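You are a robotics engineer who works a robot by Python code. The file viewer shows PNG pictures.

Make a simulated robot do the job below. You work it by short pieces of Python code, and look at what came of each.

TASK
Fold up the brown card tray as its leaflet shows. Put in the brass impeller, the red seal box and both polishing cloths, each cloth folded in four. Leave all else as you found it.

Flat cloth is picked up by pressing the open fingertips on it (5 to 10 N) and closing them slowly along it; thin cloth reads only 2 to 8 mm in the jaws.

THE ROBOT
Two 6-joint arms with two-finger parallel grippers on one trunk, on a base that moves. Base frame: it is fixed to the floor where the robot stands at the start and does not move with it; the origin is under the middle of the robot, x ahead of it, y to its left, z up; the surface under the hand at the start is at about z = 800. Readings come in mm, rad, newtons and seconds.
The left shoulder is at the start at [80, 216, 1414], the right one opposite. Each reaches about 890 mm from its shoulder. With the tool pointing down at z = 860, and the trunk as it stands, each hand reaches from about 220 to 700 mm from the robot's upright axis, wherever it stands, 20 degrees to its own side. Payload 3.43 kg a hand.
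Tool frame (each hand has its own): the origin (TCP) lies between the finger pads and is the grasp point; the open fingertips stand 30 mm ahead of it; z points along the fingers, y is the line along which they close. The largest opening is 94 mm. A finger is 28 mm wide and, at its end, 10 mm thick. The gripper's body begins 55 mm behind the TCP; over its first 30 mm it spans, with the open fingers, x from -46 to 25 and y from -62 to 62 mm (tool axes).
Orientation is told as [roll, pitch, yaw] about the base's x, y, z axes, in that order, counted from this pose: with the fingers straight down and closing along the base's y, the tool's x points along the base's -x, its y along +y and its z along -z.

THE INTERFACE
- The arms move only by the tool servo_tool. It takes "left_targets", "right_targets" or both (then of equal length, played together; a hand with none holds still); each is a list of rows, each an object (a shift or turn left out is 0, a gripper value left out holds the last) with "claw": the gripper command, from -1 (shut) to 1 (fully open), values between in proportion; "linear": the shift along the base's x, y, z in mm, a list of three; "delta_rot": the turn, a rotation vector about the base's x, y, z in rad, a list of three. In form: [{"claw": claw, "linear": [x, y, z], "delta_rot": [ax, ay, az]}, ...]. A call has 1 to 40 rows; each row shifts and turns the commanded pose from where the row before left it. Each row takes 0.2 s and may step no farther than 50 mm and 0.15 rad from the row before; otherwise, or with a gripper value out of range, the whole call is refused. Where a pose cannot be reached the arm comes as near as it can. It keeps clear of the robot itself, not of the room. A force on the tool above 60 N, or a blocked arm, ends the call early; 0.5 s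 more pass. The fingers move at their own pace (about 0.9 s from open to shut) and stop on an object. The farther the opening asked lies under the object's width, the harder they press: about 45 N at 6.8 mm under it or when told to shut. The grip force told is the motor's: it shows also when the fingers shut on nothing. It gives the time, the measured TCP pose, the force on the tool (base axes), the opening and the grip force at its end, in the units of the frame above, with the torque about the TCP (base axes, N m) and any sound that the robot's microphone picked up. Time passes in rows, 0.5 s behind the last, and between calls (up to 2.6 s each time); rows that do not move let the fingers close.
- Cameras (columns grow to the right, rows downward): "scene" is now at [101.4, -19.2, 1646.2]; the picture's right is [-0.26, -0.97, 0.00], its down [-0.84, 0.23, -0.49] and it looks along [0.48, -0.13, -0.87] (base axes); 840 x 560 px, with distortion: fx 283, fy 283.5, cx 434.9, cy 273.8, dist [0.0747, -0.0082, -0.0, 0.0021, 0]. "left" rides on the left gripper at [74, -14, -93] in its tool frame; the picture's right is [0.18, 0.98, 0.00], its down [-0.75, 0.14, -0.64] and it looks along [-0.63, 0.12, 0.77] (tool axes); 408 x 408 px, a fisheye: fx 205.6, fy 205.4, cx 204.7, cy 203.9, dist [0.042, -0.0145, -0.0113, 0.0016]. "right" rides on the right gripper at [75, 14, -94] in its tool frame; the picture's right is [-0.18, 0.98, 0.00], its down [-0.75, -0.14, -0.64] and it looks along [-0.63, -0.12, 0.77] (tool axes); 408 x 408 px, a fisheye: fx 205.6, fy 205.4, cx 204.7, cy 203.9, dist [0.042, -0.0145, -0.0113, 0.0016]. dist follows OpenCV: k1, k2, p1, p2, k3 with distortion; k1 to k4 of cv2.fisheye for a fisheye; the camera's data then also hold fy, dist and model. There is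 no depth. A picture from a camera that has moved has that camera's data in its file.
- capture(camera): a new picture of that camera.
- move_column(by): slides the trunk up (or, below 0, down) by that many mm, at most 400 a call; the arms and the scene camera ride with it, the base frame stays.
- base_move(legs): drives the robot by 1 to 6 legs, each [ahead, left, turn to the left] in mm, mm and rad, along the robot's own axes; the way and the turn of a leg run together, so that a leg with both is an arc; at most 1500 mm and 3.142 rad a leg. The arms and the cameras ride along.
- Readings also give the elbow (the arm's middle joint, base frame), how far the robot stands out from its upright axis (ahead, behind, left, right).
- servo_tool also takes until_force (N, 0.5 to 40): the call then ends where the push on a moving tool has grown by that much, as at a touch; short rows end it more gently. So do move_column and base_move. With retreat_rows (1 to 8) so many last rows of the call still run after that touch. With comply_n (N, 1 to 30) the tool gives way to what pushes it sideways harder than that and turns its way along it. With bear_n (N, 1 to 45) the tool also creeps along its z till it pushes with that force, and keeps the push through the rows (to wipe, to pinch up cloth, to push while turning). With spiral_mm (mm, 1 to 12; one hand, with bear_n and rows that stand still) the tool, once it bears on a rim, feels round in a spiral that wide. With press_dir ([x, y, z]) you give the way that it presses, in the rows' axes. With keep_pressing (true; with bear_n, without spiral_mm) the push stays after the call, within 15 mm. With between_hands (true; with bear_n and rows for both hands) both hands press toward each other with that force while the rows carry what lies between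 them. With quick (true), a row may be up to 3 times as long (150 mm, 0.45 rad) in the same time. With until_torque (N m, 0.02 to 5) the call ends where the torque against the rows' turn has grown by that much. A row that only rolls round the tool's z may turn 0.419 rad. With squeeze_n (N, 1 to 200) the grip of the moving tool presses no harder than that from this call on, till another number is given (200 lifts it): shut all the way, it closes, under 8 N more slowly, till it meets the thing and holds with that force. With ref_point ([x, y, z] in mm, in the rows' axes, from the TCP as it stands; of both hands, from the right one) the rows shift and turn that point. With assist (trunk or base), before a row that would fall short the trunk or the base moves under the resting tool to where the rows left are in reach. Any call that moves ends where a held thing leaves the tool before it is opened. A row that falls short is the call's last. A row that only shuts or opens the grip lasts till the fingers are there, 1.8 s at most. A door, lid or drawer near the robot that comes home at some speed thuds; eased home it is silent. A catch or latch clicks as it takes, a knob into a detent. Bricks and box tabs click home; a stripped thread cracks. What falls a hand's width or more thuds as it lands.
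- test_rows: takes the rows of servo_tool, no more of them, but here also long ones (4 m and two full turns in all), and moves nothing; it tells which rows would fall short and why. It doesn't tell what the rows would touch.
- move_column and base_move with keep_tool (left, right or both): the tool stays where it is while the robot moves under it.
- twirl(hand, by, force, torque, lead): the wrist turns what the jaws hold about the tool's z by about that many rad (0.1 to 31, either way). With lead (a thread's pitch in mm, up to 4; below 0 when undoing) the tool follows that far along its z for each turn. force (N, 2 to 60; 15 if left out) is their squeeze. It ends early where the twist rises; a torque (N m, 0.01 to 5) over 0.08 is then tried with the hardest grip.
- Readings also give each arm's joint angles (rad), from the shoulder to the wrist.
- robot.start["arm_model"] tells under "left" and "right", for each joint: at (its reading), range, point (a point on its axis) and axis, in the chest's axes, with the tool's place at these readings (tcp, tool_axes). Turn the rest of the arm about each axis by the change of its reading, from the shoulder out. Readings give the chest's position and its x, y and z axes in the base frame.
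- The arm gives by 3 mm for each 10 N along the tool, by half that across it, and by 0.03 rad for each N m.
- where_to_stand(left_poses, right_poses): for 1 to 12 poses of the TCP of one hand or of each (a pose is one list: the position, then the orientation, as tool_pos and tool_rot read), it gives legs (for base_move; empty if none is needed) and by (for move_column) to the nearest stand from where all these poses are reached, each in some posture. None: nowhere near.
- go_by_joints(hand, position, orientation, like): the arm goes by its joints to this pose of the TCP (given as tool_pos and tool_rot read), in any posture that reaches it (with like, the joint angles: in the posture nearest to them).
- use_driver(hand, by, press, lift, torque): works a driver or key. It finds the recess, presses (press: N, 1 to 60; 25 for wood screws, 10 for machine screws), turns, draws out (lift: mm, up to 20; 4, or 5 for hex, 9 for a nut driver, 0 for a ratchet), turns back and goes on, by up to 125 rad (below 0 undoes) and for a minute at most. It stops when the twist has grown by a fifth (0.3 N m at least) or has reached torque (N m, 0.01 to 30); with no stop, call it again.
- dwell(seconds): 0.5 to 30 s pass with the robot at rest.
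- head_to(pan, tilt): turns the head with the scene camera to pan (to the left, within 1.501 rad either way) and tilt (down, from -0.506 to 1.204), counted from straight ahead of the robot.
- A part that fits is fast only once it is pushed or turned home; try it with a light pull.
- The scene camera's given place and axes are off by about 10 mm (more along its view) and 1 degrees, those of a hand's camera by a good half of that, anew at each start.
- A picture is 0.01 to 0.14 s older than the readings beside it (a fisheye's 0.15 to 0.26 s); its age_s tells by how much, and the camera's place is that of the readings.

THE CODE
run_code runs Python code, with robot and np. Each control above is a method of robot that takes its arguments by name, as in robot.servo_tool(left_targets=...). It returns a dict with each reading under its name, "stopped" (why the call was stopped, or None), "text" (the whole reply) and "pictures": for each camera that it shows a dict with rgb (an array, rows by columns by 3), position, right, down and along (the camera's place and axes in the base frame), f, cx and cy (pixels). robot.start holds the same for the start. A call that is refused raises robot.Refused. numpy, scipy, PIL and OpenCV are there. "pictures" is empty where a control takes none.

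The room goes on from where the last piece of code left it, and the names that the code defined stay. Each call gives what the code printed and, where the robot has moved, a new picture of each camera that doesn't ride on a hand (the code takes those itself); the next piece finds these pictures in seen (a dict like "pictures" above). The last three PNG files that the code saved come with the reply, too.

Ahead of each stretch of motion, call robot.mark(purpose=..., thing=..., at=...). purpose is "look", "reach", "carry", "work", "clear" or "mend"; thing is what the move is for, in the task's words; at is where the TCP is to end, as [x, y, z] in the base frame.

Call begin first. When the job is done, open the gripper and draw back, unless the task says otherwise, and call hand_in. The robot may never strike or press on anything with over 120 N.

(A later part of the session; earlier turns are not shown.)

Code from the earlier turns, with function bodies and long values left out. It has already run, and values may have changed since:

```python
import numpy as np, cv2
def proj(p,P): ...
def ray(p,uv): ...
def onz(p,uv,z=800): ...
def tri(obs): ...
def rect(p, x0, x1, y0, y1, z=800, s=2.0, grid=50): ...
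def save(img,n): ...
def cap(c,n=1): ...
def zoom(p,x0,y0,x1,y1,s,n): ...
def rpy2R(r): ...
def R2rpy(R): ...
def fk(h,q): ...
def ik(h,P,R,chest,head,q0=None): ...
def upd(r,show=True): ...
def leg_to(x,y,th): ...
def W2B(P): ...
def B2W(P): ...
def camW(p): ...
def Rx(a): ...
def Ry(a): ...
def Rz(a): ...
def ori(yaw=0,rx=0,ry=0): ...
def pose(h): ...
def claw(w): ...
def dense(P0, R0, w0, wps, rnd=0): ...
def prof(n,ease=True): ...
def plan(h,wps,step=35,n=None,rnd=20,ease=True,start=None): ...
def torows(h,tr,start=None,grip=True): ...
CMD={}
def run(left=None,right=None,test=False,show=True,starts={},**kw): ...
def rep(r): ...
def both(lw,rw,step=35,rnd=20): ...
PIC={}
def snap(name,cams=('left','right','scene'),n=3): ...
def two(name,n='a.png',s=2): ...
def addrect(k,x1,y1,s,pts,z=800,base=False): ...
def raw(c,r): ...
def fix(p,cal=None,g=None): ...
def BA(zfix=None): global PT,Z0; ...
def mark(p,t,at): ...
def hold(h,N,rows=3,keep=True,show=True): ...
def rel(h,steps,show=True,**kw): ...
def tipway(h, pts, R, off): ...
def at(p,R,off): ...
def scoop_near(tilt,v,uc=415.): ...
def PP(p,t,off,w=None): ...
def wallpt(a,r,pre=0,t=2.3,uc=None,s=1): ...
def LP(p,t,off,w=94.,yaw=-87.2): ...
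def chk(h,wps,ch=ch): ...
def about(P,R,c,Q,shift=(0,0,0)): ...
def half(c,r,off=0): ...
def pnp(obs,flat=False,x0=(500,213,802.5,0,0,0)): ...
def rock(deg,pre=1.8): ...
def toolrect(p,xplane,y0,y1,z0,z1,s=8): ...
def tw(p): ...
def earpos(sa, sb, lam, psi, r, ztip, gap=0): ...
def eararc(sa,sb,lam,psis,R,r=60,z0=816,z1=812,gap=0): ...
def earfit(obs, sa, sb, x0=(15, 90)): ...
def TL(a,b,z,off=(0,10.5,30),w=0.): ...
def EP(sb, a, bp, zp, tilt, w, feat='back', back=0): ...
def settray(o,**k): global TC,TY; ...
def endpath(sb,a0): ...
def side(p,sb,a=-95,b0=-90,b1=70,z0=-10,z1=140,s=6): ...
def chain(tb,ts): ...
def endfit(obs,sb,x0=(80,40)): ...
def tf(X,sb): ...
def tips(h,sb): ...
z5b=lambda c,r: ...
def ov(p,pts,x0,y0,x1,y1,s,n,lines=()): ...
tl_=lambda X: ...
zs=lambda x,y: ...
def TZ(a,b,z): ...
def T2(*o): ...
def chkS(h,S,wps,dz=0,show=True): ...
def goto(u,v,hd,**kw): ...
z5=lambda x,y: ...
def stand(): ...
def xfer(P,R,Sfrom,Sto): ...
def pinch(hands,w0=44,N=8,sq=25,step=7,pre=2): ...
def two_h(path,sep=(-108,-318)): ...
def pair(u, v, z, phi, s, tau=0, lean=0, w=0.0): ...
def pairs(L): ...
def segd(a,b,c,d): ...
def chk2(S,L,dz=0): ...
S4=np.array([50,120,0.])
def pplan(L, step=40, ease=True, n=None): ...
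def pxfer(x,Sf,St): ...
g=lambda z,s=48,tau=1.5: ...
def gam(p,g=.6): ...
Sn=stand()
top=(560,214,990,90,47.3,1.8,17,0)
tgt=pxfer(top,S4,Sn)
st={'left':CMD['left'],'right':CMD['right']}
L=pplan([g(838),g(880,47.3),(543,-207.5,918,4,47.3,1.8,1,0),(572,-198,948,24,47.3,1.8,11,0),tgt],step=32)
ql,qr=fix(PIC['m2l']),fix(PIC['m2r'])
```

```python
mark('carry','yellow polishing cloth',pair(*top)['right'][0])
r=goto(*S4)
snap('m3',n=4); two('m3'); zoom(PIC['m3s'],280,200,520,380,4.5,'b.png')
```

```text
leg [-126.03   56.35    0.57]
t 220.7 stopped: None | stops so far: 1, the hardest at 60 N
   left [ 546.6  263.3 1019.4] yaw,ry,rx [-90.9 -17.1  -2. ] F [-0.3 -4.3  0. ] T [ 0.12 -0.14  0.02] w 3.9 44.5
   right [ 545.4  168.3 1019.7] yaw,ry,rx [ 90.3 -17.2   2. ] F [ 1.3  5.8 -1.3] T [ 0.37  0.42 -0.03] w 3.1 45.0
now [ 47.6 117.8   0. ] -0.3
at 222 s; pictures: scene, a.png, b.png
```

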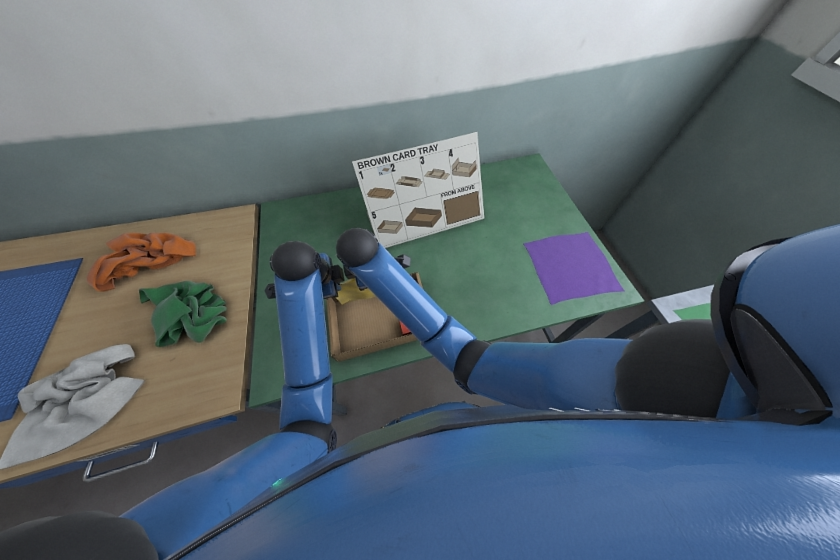

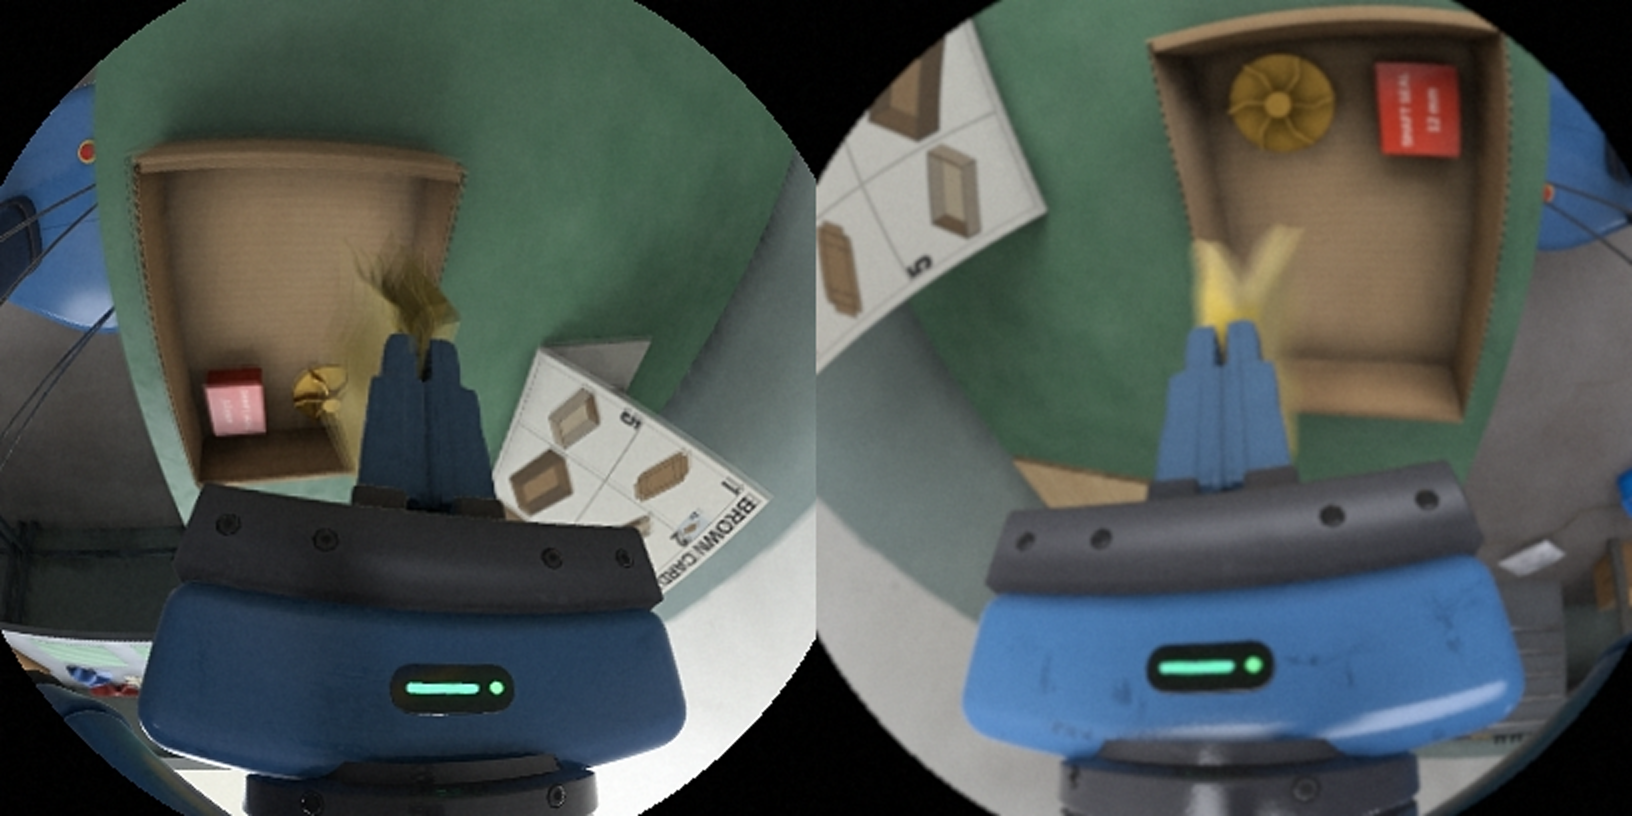

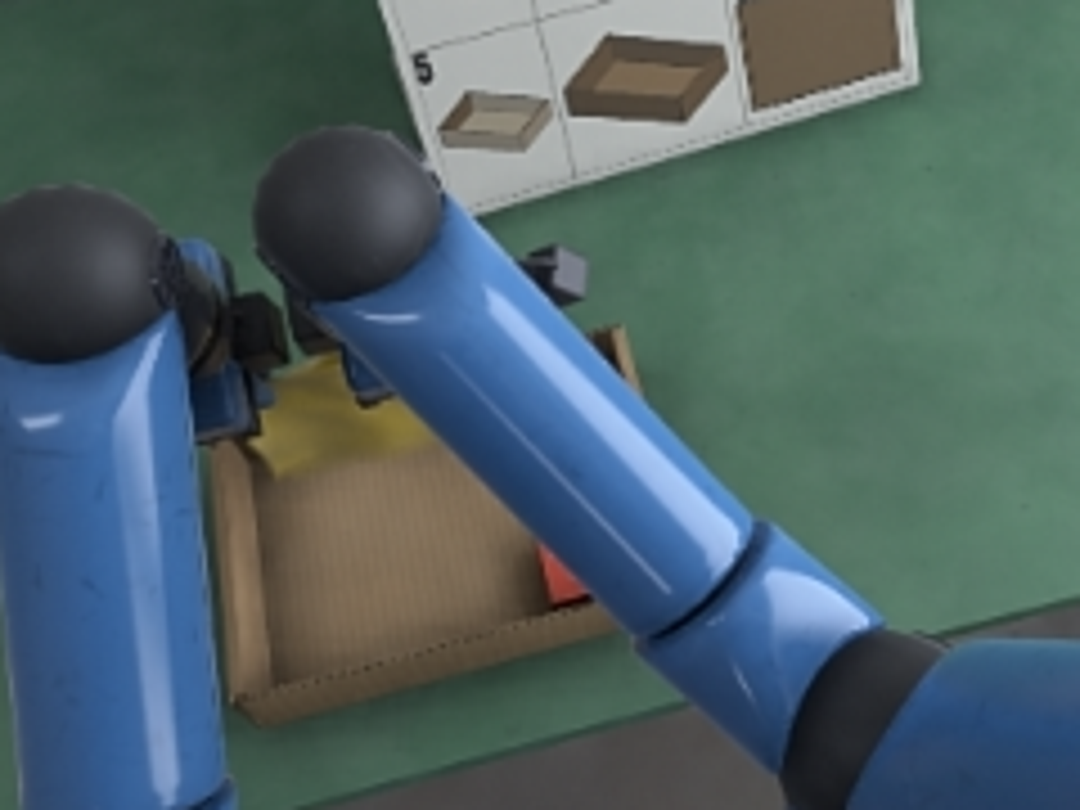

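```python
snap('m4',n=2); two('m4')
ql,qr=fix(PIC['m4l']),fix(PIC['m4r'])
for nm,q,c,o,z in [('NL top',ql,(134,160),0,865),('FL top',ql,(466,166),0,865),('FR top',qr,(1149,45),816,865),('NR top',qr,(1503,32),816,865),('box corner',qr,(1460,156),816,827),('box corner',qr,(1383,154),816,827),('imp',qr,(1280,104),816,820)]:
    print(nm,onz(q,half(*c,o),z).round(1))
```

```text
NL top [[424.8 319.6 865. ]]
FL top [[617.9 322.1 865. ]]
FR top [[614.8  34.1 865. ]]
NR top [[419.1  40.5 865. ]]
box corner [[439.9 124.  827. ]]
box corner [[490.7 124.5 827. ]]
imp [[554.4  87.4 820. ]]
at 222 s; pictures: a.png
```

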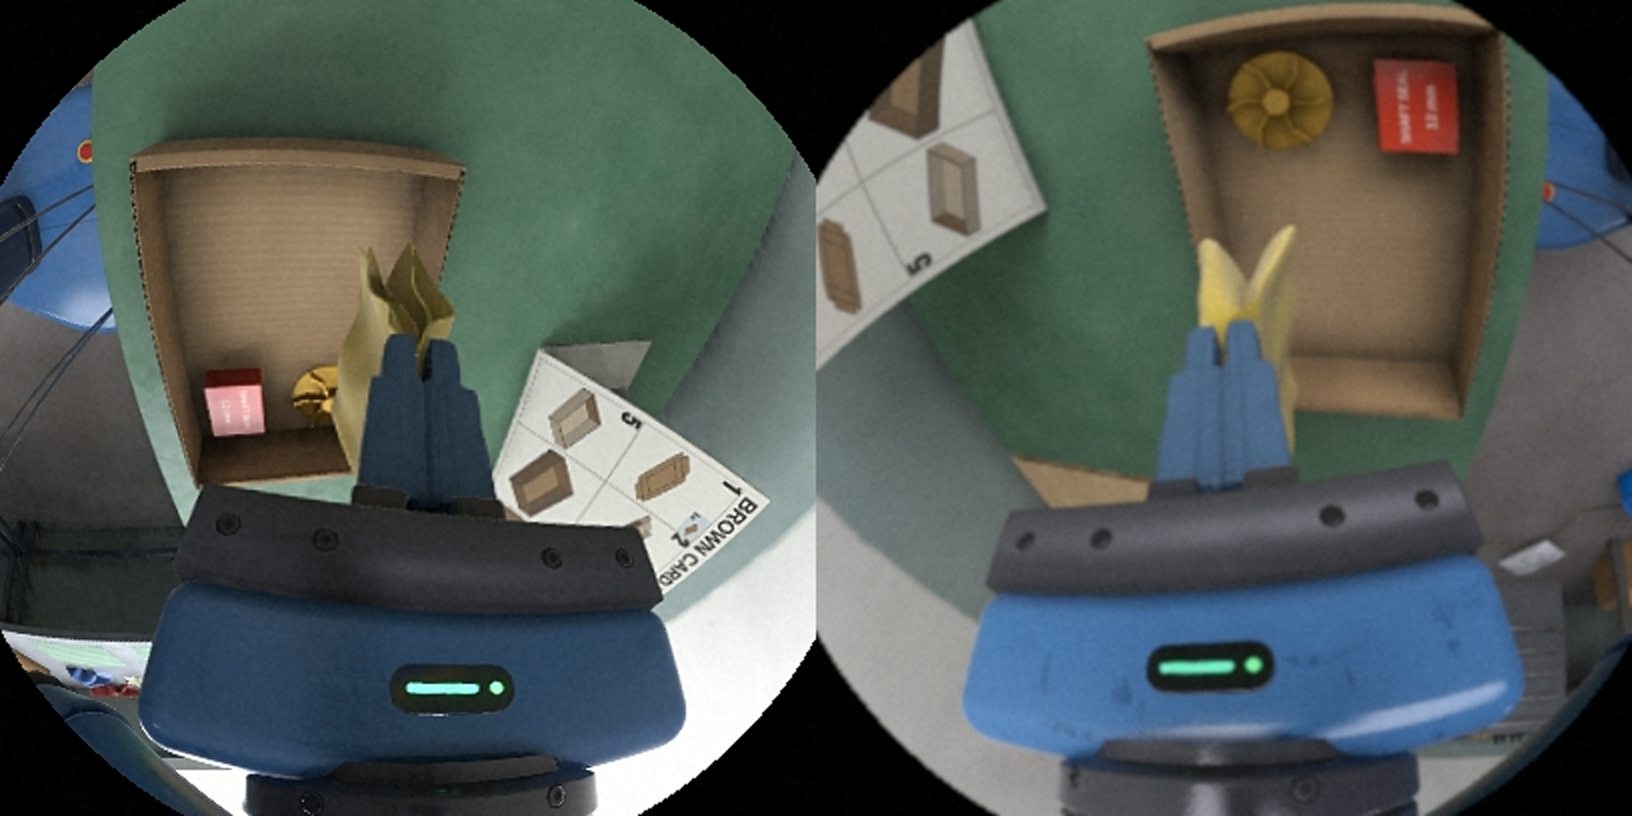

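```python
def curpair(s,tau,lean,w=0):
    t={h:pose(h)[0]+pose(h)[1]@[0,0,30] for h in ('left','right')}; c=(t['left']+t['right'])/2; d=t['left']-t['right']
    print('tips',c.round(1),'s',(np.linalg.norm(d)/2).round(1),'dz',d[2].round(1))
    return (c[0],c[1],c[2],np.degrees(np.arctan2(d[1],d[0])),s,tau,lean,w)
cur=curpair(47.3,1.8,17); print(np.round(cur,1))
vc=218
k=lambda u,z,lean,w=0,s=47.3:(u,vc,z,90,s,1.8,lean,w)
lay=[k(557,980,17),k(563,962,16),k(580,944,16),k(594,928,15),k(598,918,15),k(590,912,15),k(572,907,15),k(549,894,15),k(526,870,14),k(504,843,13),k(487,822,12),k(478,813,12),k(476,811.5,12)]
st=pair(*cur)
print(run(**pairs(lay),starts=st,test=True))
mark('carry','yellow polishing cloth',pair(*lay[-1])['right'][0])
r=run(**pairs(lay),starts=st)
snap('m5',n=2); two('m5'); zoom(PIC['m5s'],280,240,480,400,5,'b.png')
```

```text
tips [554.8 215.8 990.9] s 46.5 dz -0.3
[554.8 215.8 990.9  89.3  47.3   1.8  17.    0. ]
every row is in reach
t 225.1 stopped: None | left joints allow a turn about the tool's z of: [1.571, -2.443] / right joints allow a turn about the tool's z of: [2.443, -2.094] / stops so far: 1, the hardest at 60 N
   left [471.9 263.3 840. ] yaw,ry,rx [-90.4 -12.3  -1.8] F [ 1.  -2.9  1.9] T [ 0.03 -0.06  0.12] w 3.9 45.0
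   right [471.8 169.9 842.6] yaw,ry,rx [ 90.6 -12.5   2.5] F [-0.8  4.2  4.6] T [0.42 0.22 0.14] w 3.4 45.2
at 225 s; pictures: scene, a.png, b.png
```

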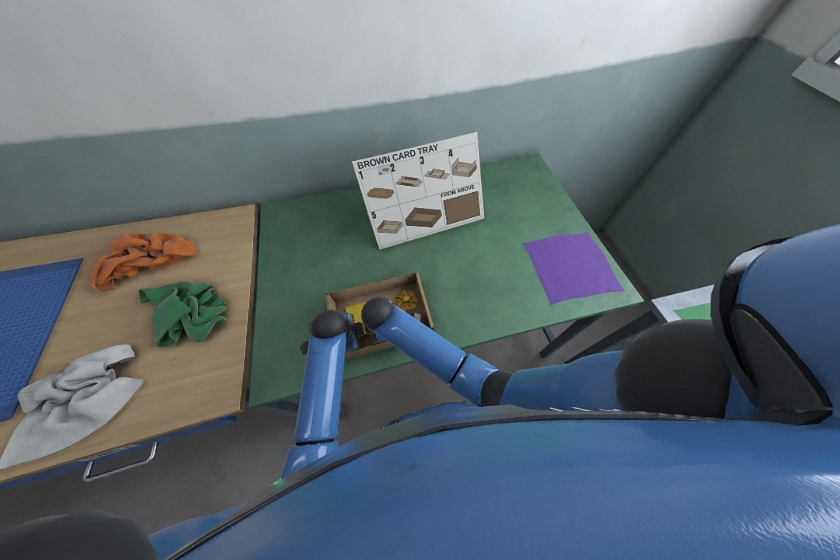

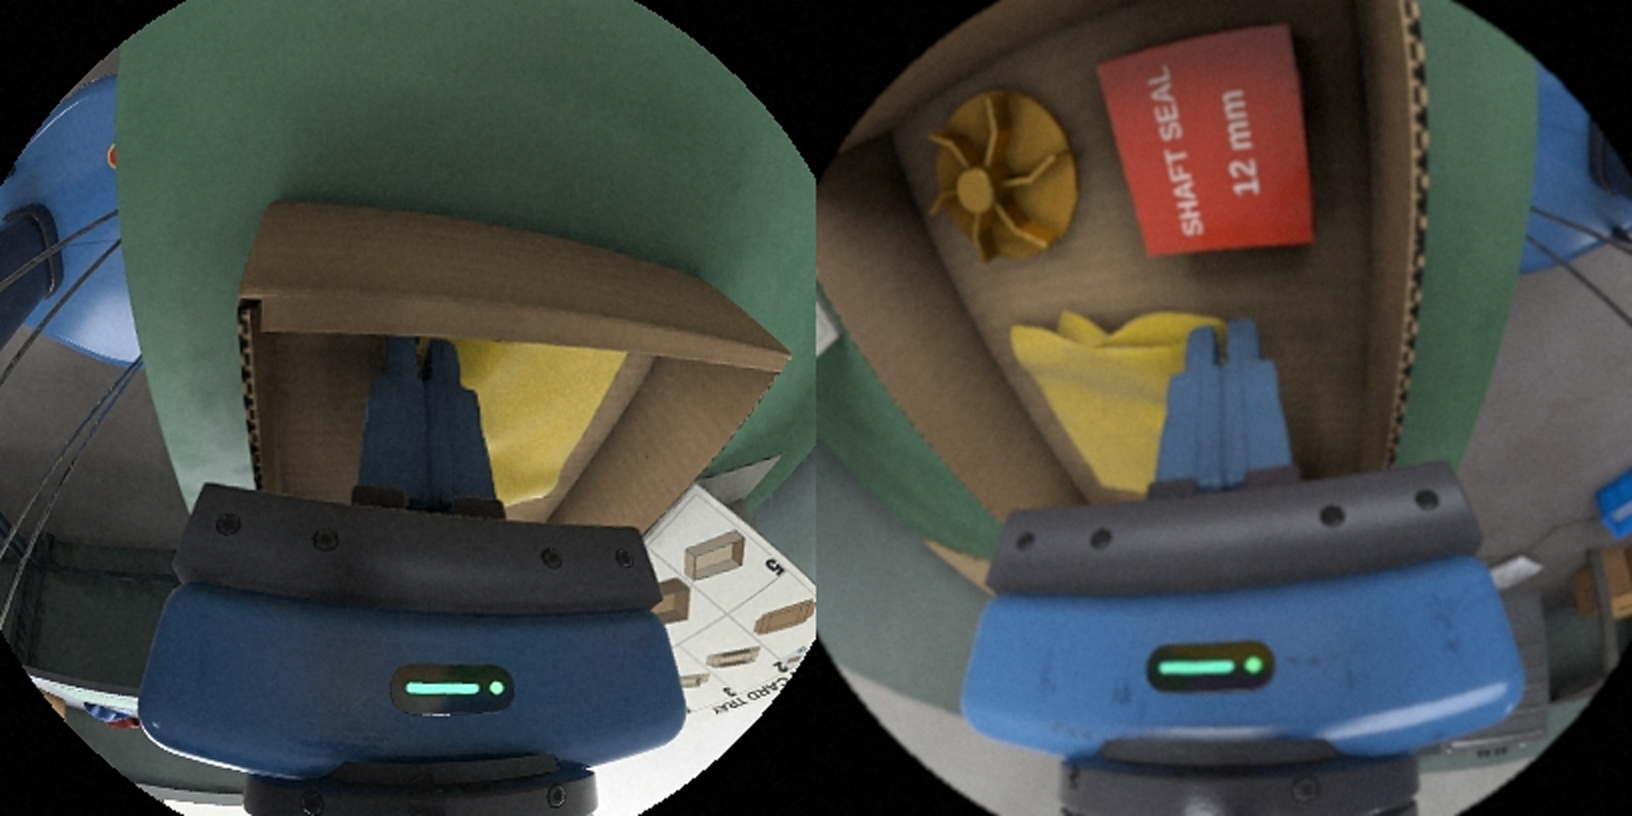

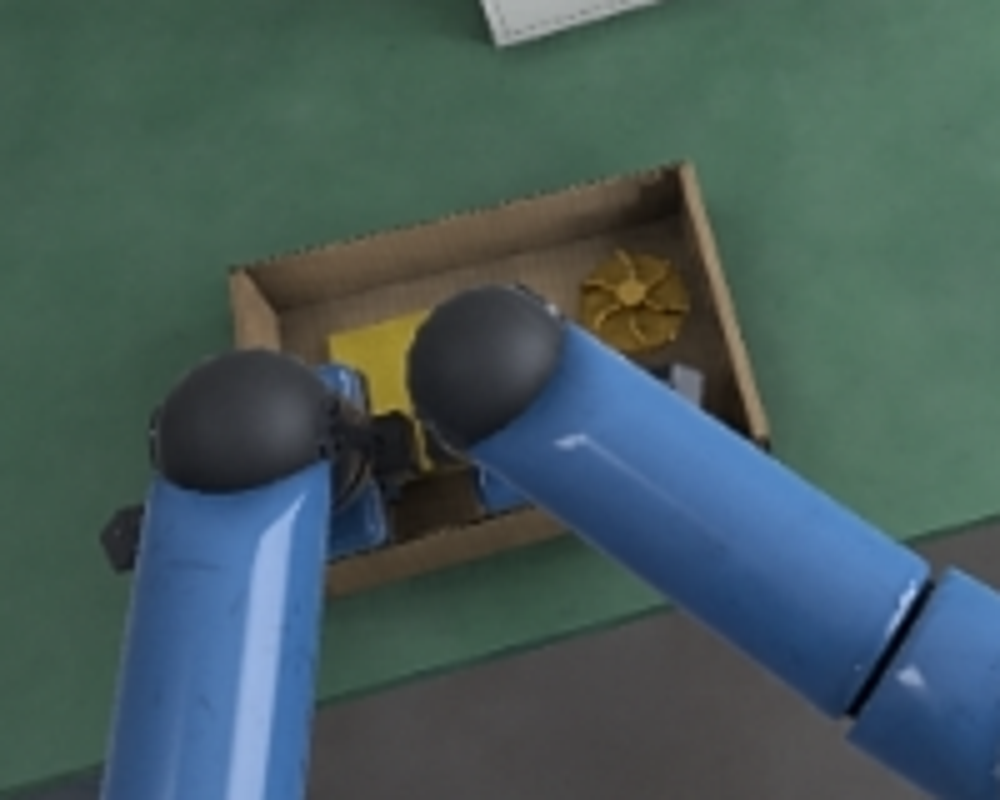

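```python
zoom(gam(PIC['m5r']),85,140,235,260,8,'a.png'); zoom(gam(PIC['m5l']),190,155,330,270,8,'b.png')
ql,qr=fix(PIC['m5l']),fix(PIC['m5r'])
for nm,q,c,o,z in [('top corner',qr,(1012,328),816,812),('low corner',qr,(1063,312),816,806),('wave',qr,(1110,340),816,815),('low near',qr,(1170,313),816,806),('far edge',qr,(1100,480),816,808),('far edge',ql,(627,352),0,808),('far corner R',ql,(555,490),0,808)]:
    print(nm,onz(q,half(*c,o),z).round(1))
```

```text
top corner [[580.6 151.7 812. ]]
low corner [[552.3 150.2 806. ]]
wave [[527.4 161.2 815. ]]
low near [[501.6 155.9 806. ]]
far edge [[585.7 273.8 808. ]]
far edge [[584.1 276.  808. ]]
far corner R [[594.2 165.9 808. ]]
at 225 s; pictures: a.png, b.png
```

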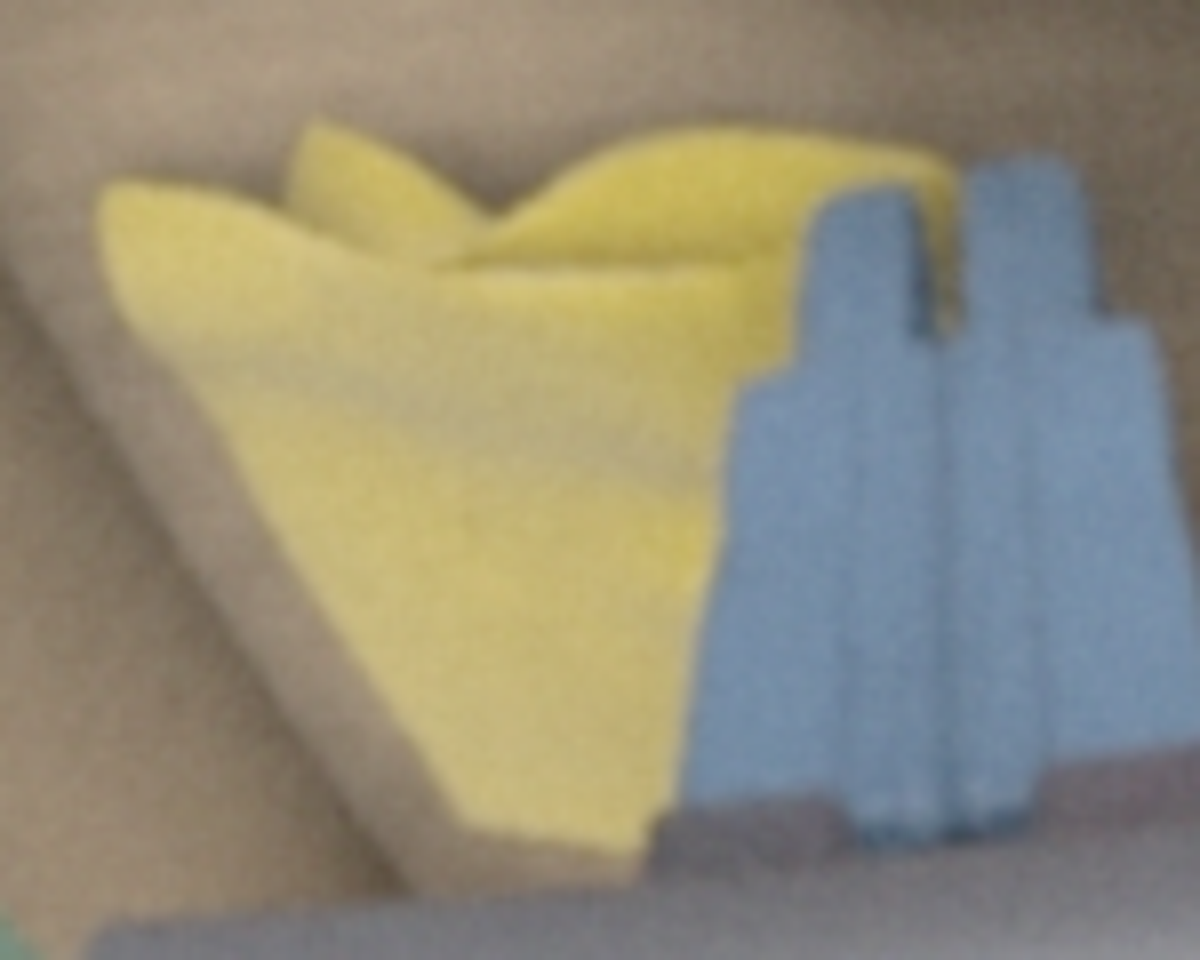

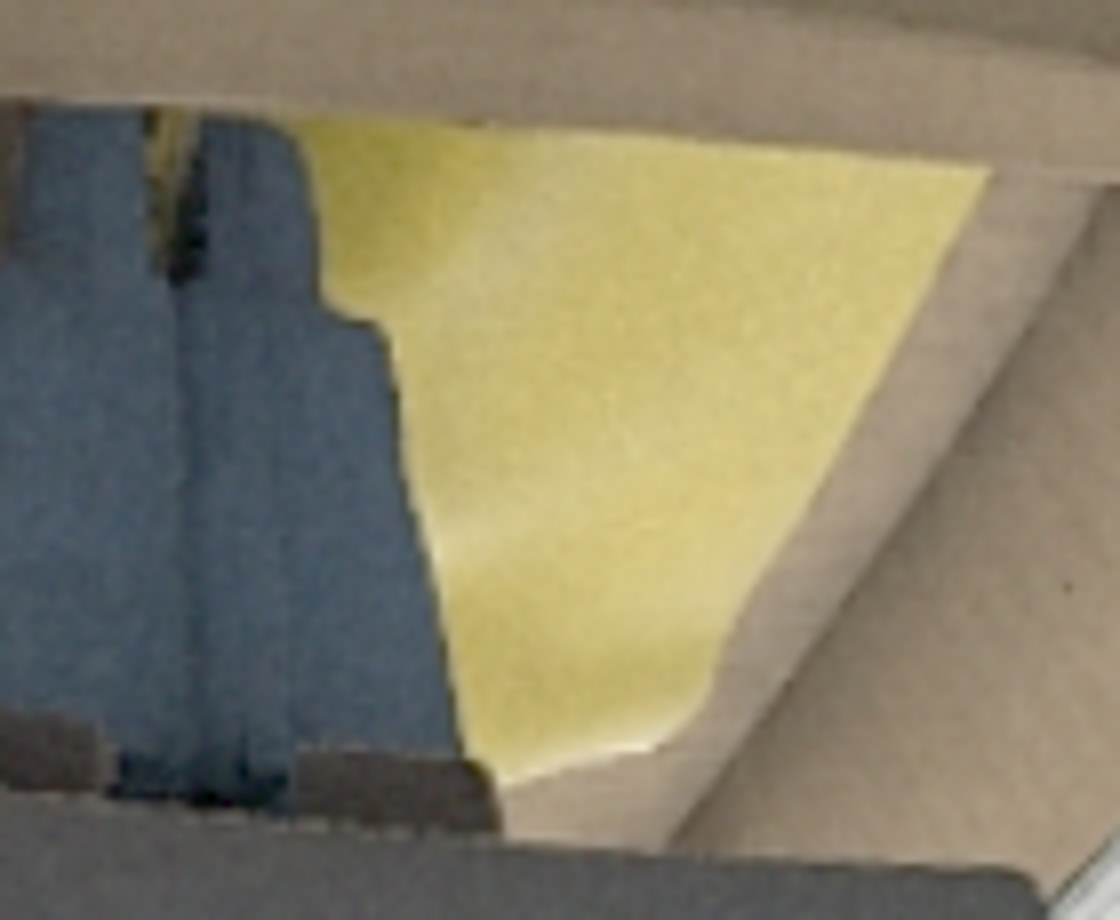

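```python
L=[k(473,815,11),k(464,816,8),k(455,816,5),k(451,814.5,3)]
st={'left':CMD['left'],'right':CMD['right']}
mark('work','yellow polishing cloth: draw it flat',pair(*L[-1])['right'][0])
r=run(**pairs(L),starts=st)
snap('m6',n=2); two('m6'); zoom(gam(PIC['m6r']),75,130,235,260,8,'b.png')
qr=fix(PIC['m6r'])
```

```text
t 226.4 stopped: None | left joints allow a turn about the tool's z of: [1.571, -2.443] / right joints allow a turn about the tool's z of: [2.443, -2.094] / stops so far: 1, the hardest at 60 N
   left [451.8 263.5 843.4] yaw,ry,rx [-89.8  -3.2  -1.7] F [ 0.1 -3.2  1.3] T [-0.04 -0.42  0.19] w 3.9 44.9
   right [452.7 170.  846.1] yaw,ry,rx [90.4 -3.5  2.4] F [1.9 1.4 4.5] T [ 0.64  0.09 -0.11] w 3.2 45.5
at 226 s; pictures: scene, a.png, b.png
```

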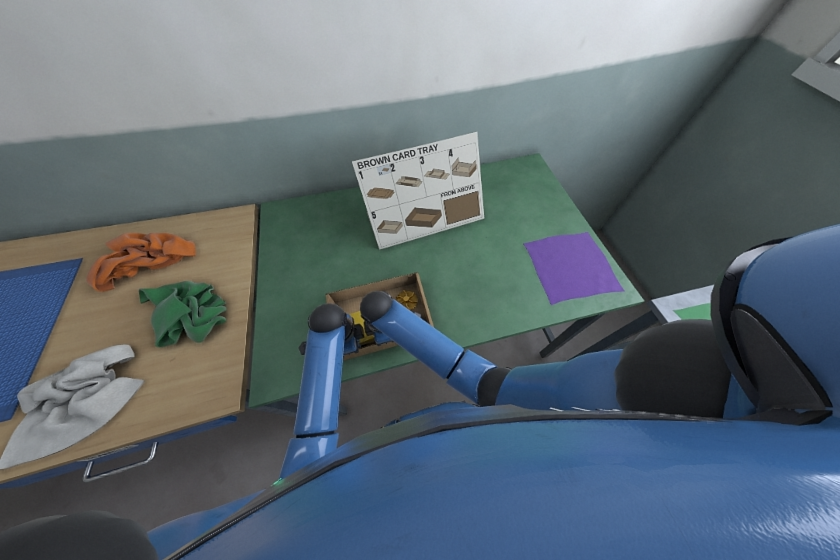

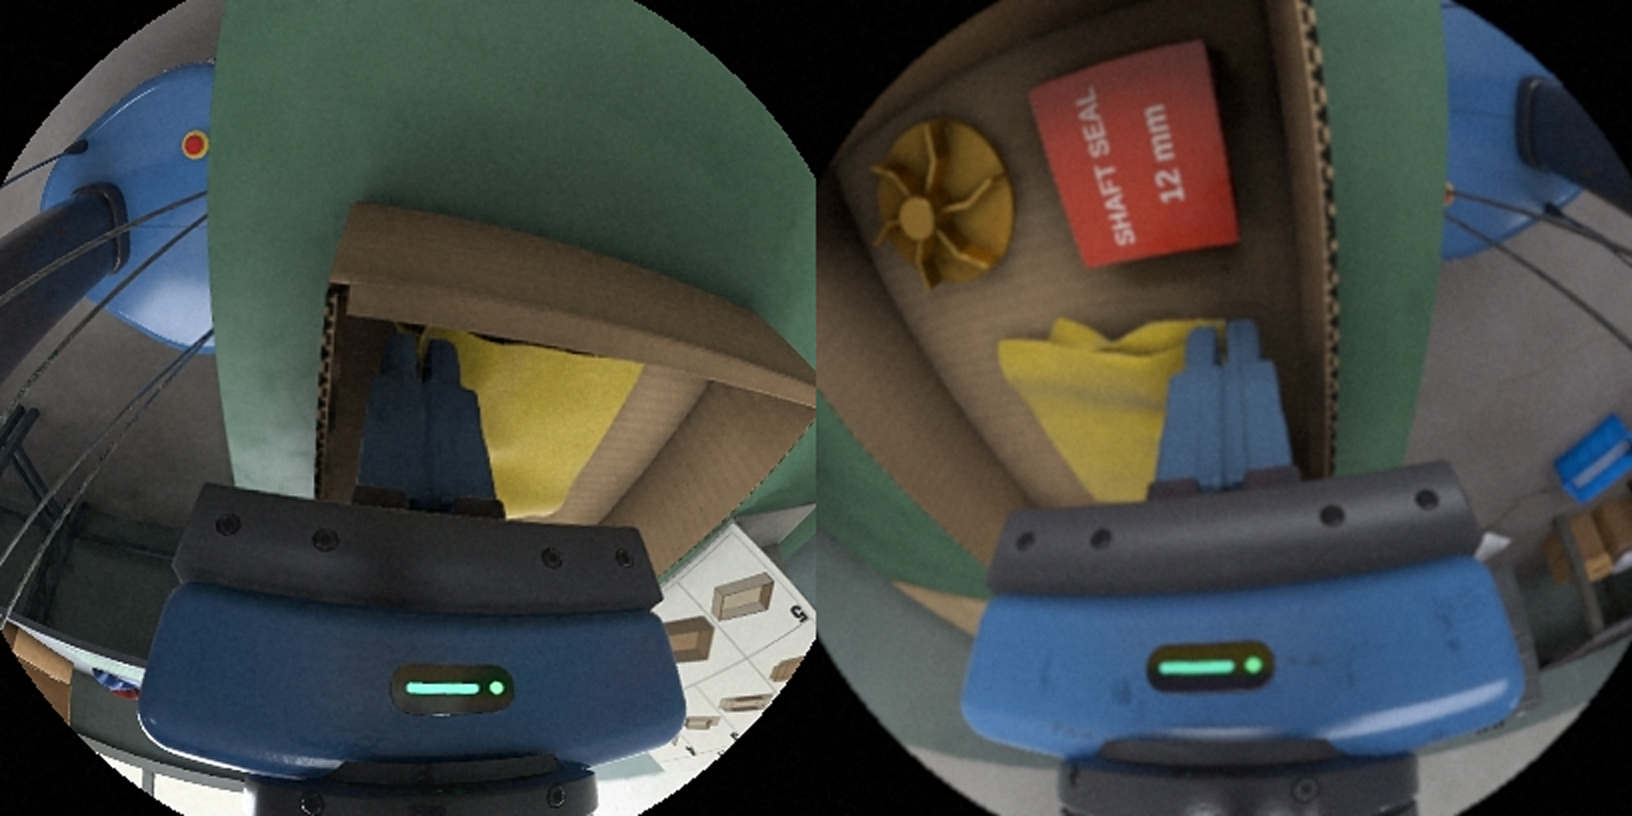

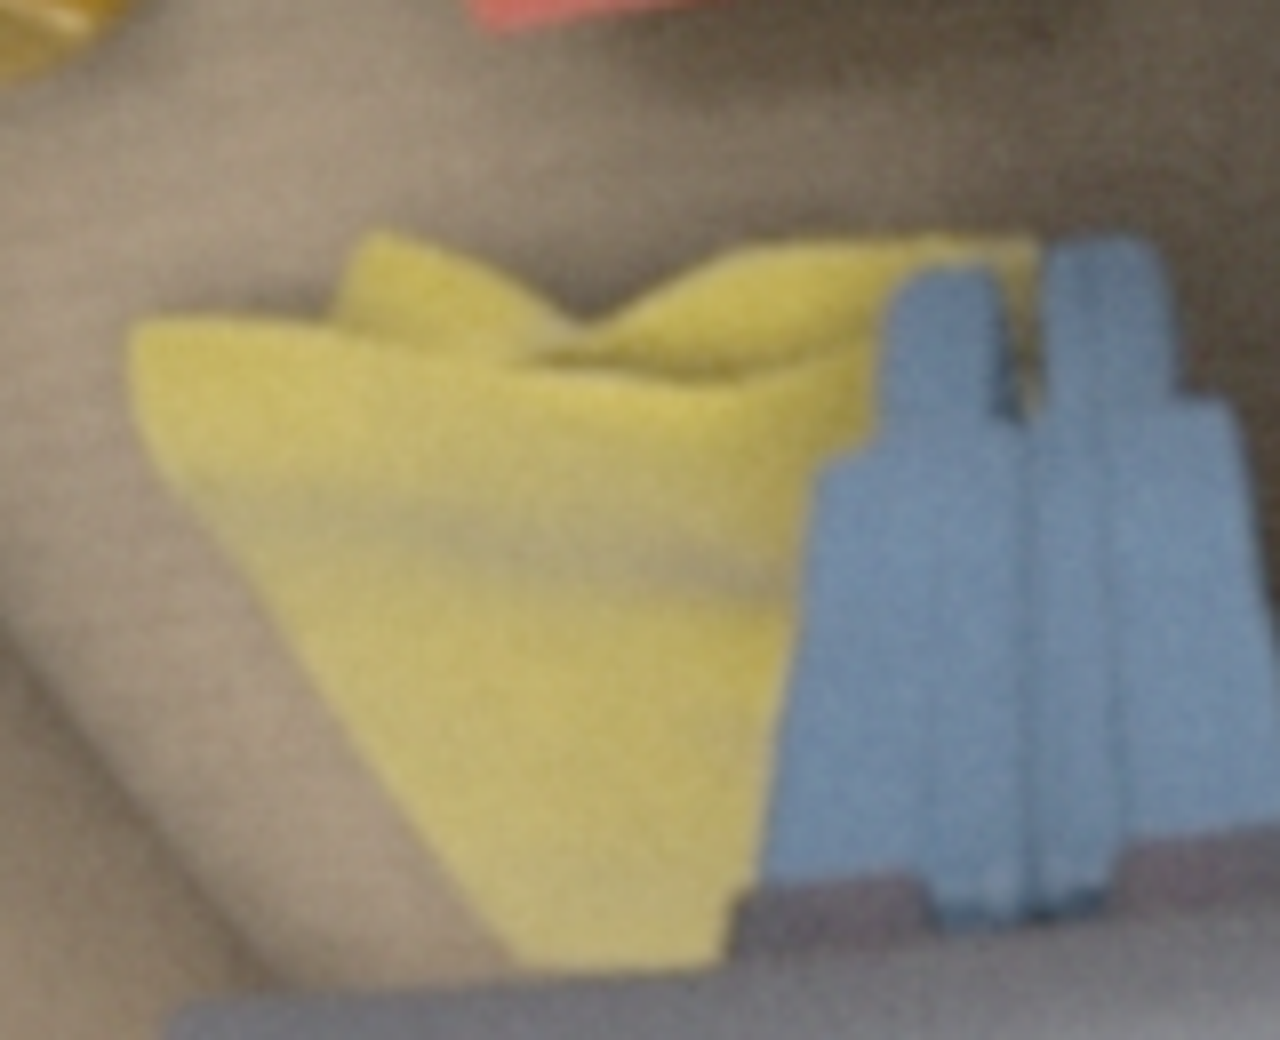

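```python
L=[k(453,816,3,16),k(454,820,3,16),k(454,832,3,16),k(456,856,3,16,49),k(460,886,3,30,53),k(468,905,3,44,60)]
st={'left':CMD['left'],'right':CMD['right']}
print(run(**pairs(L),starts=st,test=True))
mark('clear','yellow polishing cloth',pair(*L[-1])['right'][0])
r=run(**pairs(L),starts=st)
snap('m7',n=3); two('m7'); zoom(PIC['m7s'],280,240,480,400,5,'b.png')
```

```text
every row is in reach
t 228.1 stopped: None | left joints allow a turn about the tool's z of: [1.571, -4.363] / right joints allow a turn about the tool's z of: [3.84, -1.92] / stops so far: 1, the hardest at 60 N
   left [468.4 276.6 933.6] yaw,ry,rx [-89.8  -3.   -1.7] F [-0.9 -0.4  0.4] T [-0.05 -0.21  0.12] w 44.5 0.1
   right [468.5 156.1 933.7] yaw,ry,rx [90.3 -3.   2.3] F [-0.5  1.1 -2.7] T [ 0.25 -0.03 -0.01] w 44.2 0.1
at 228 s; pictures: scene, a.png, b.png
```

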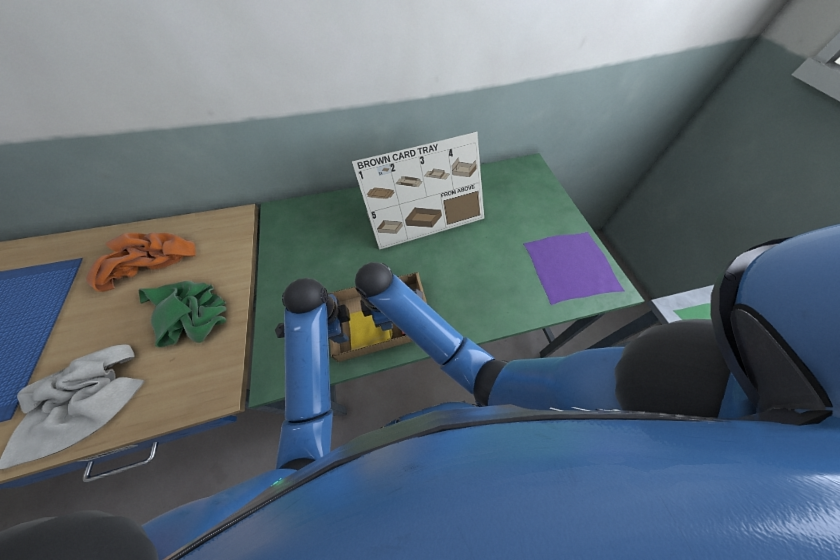

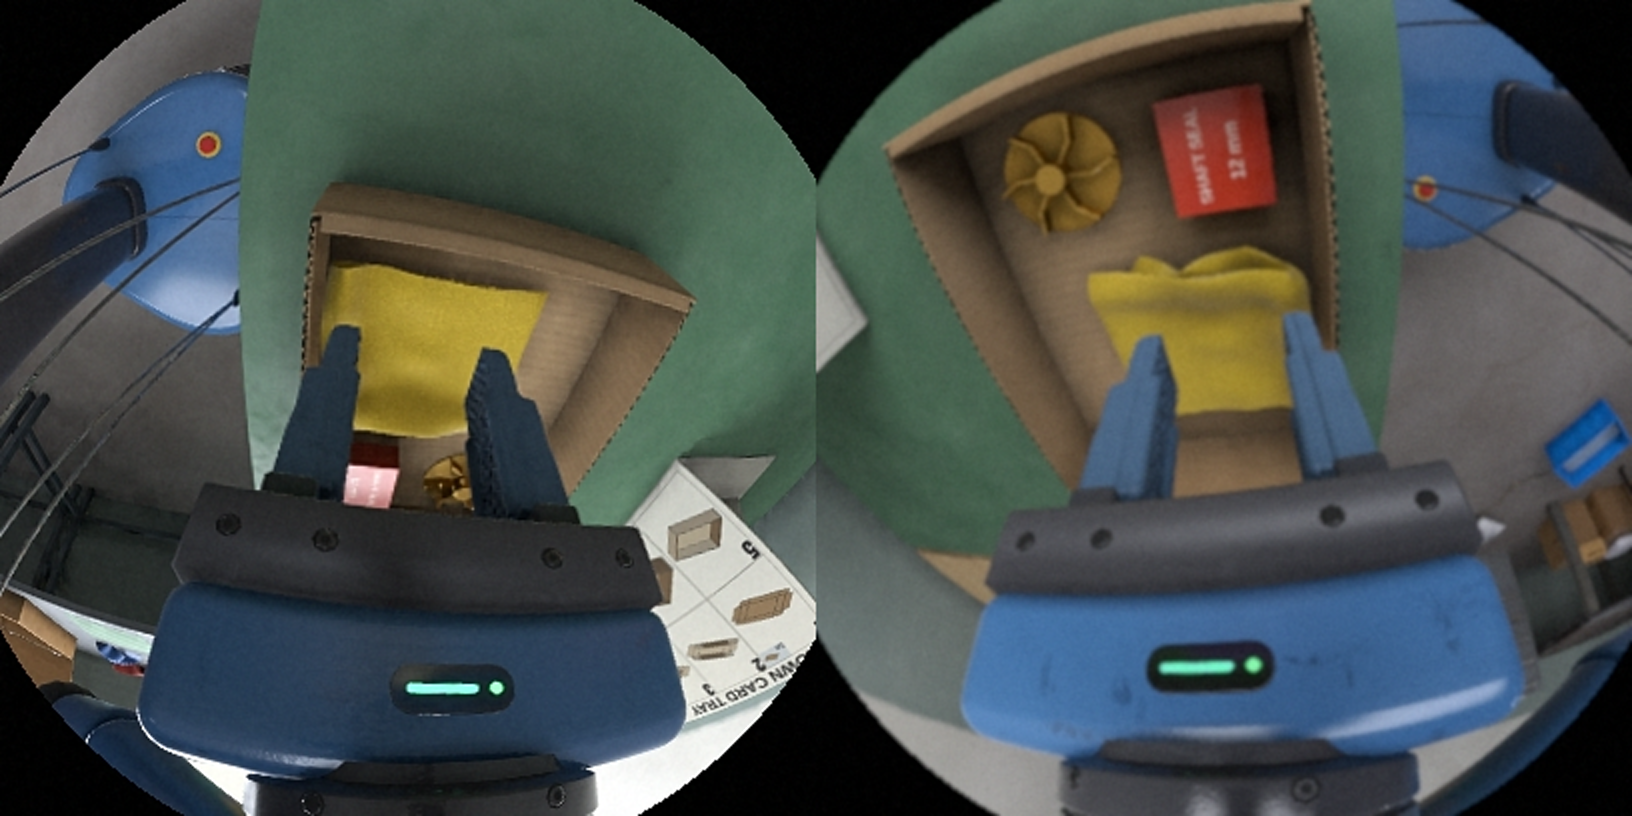

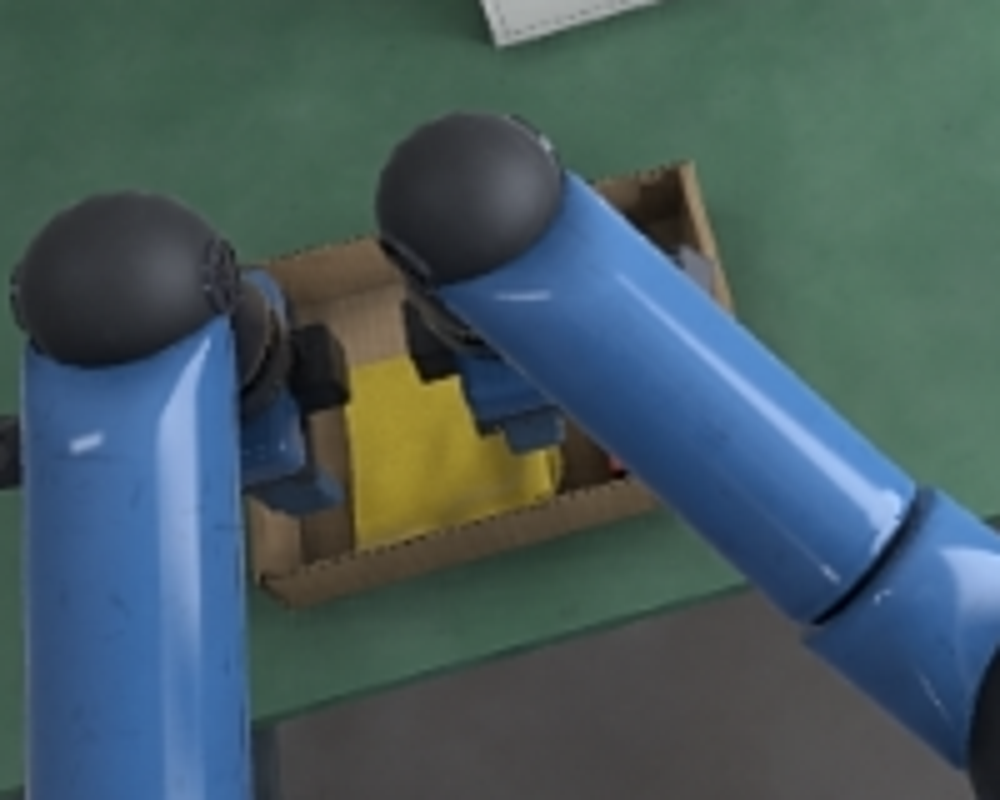

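```python
ql,qr=fix(PIC['m7l']),fix(PIC['m7r'])
zoom(gam(PIC['m7l']),150,115,290,235,9,'a.png'); zoom(gam(PIC['m7r']),125,110,265,220,9,'b.png')
save(np.hstack([rect(ql,400,640,110,330,810,3),rect(qr,400,640,110,330,810,3)]),'c.png')
print('top far R',tri([(qr,half(1088,275,816)),(fix(PIC['m6r']),half(998,342,816))]).round(1))
print('low far R',tri([(qr,half(1142,256,816)),(fix(PIC['m6r']),half(1060,318,816))]).round(1))
```

```text
top far R [561.1 152.5 805.7]
low far R [522.8 147.  807.1]
at 228 s; pictures: a.png, b.png, c.png
```

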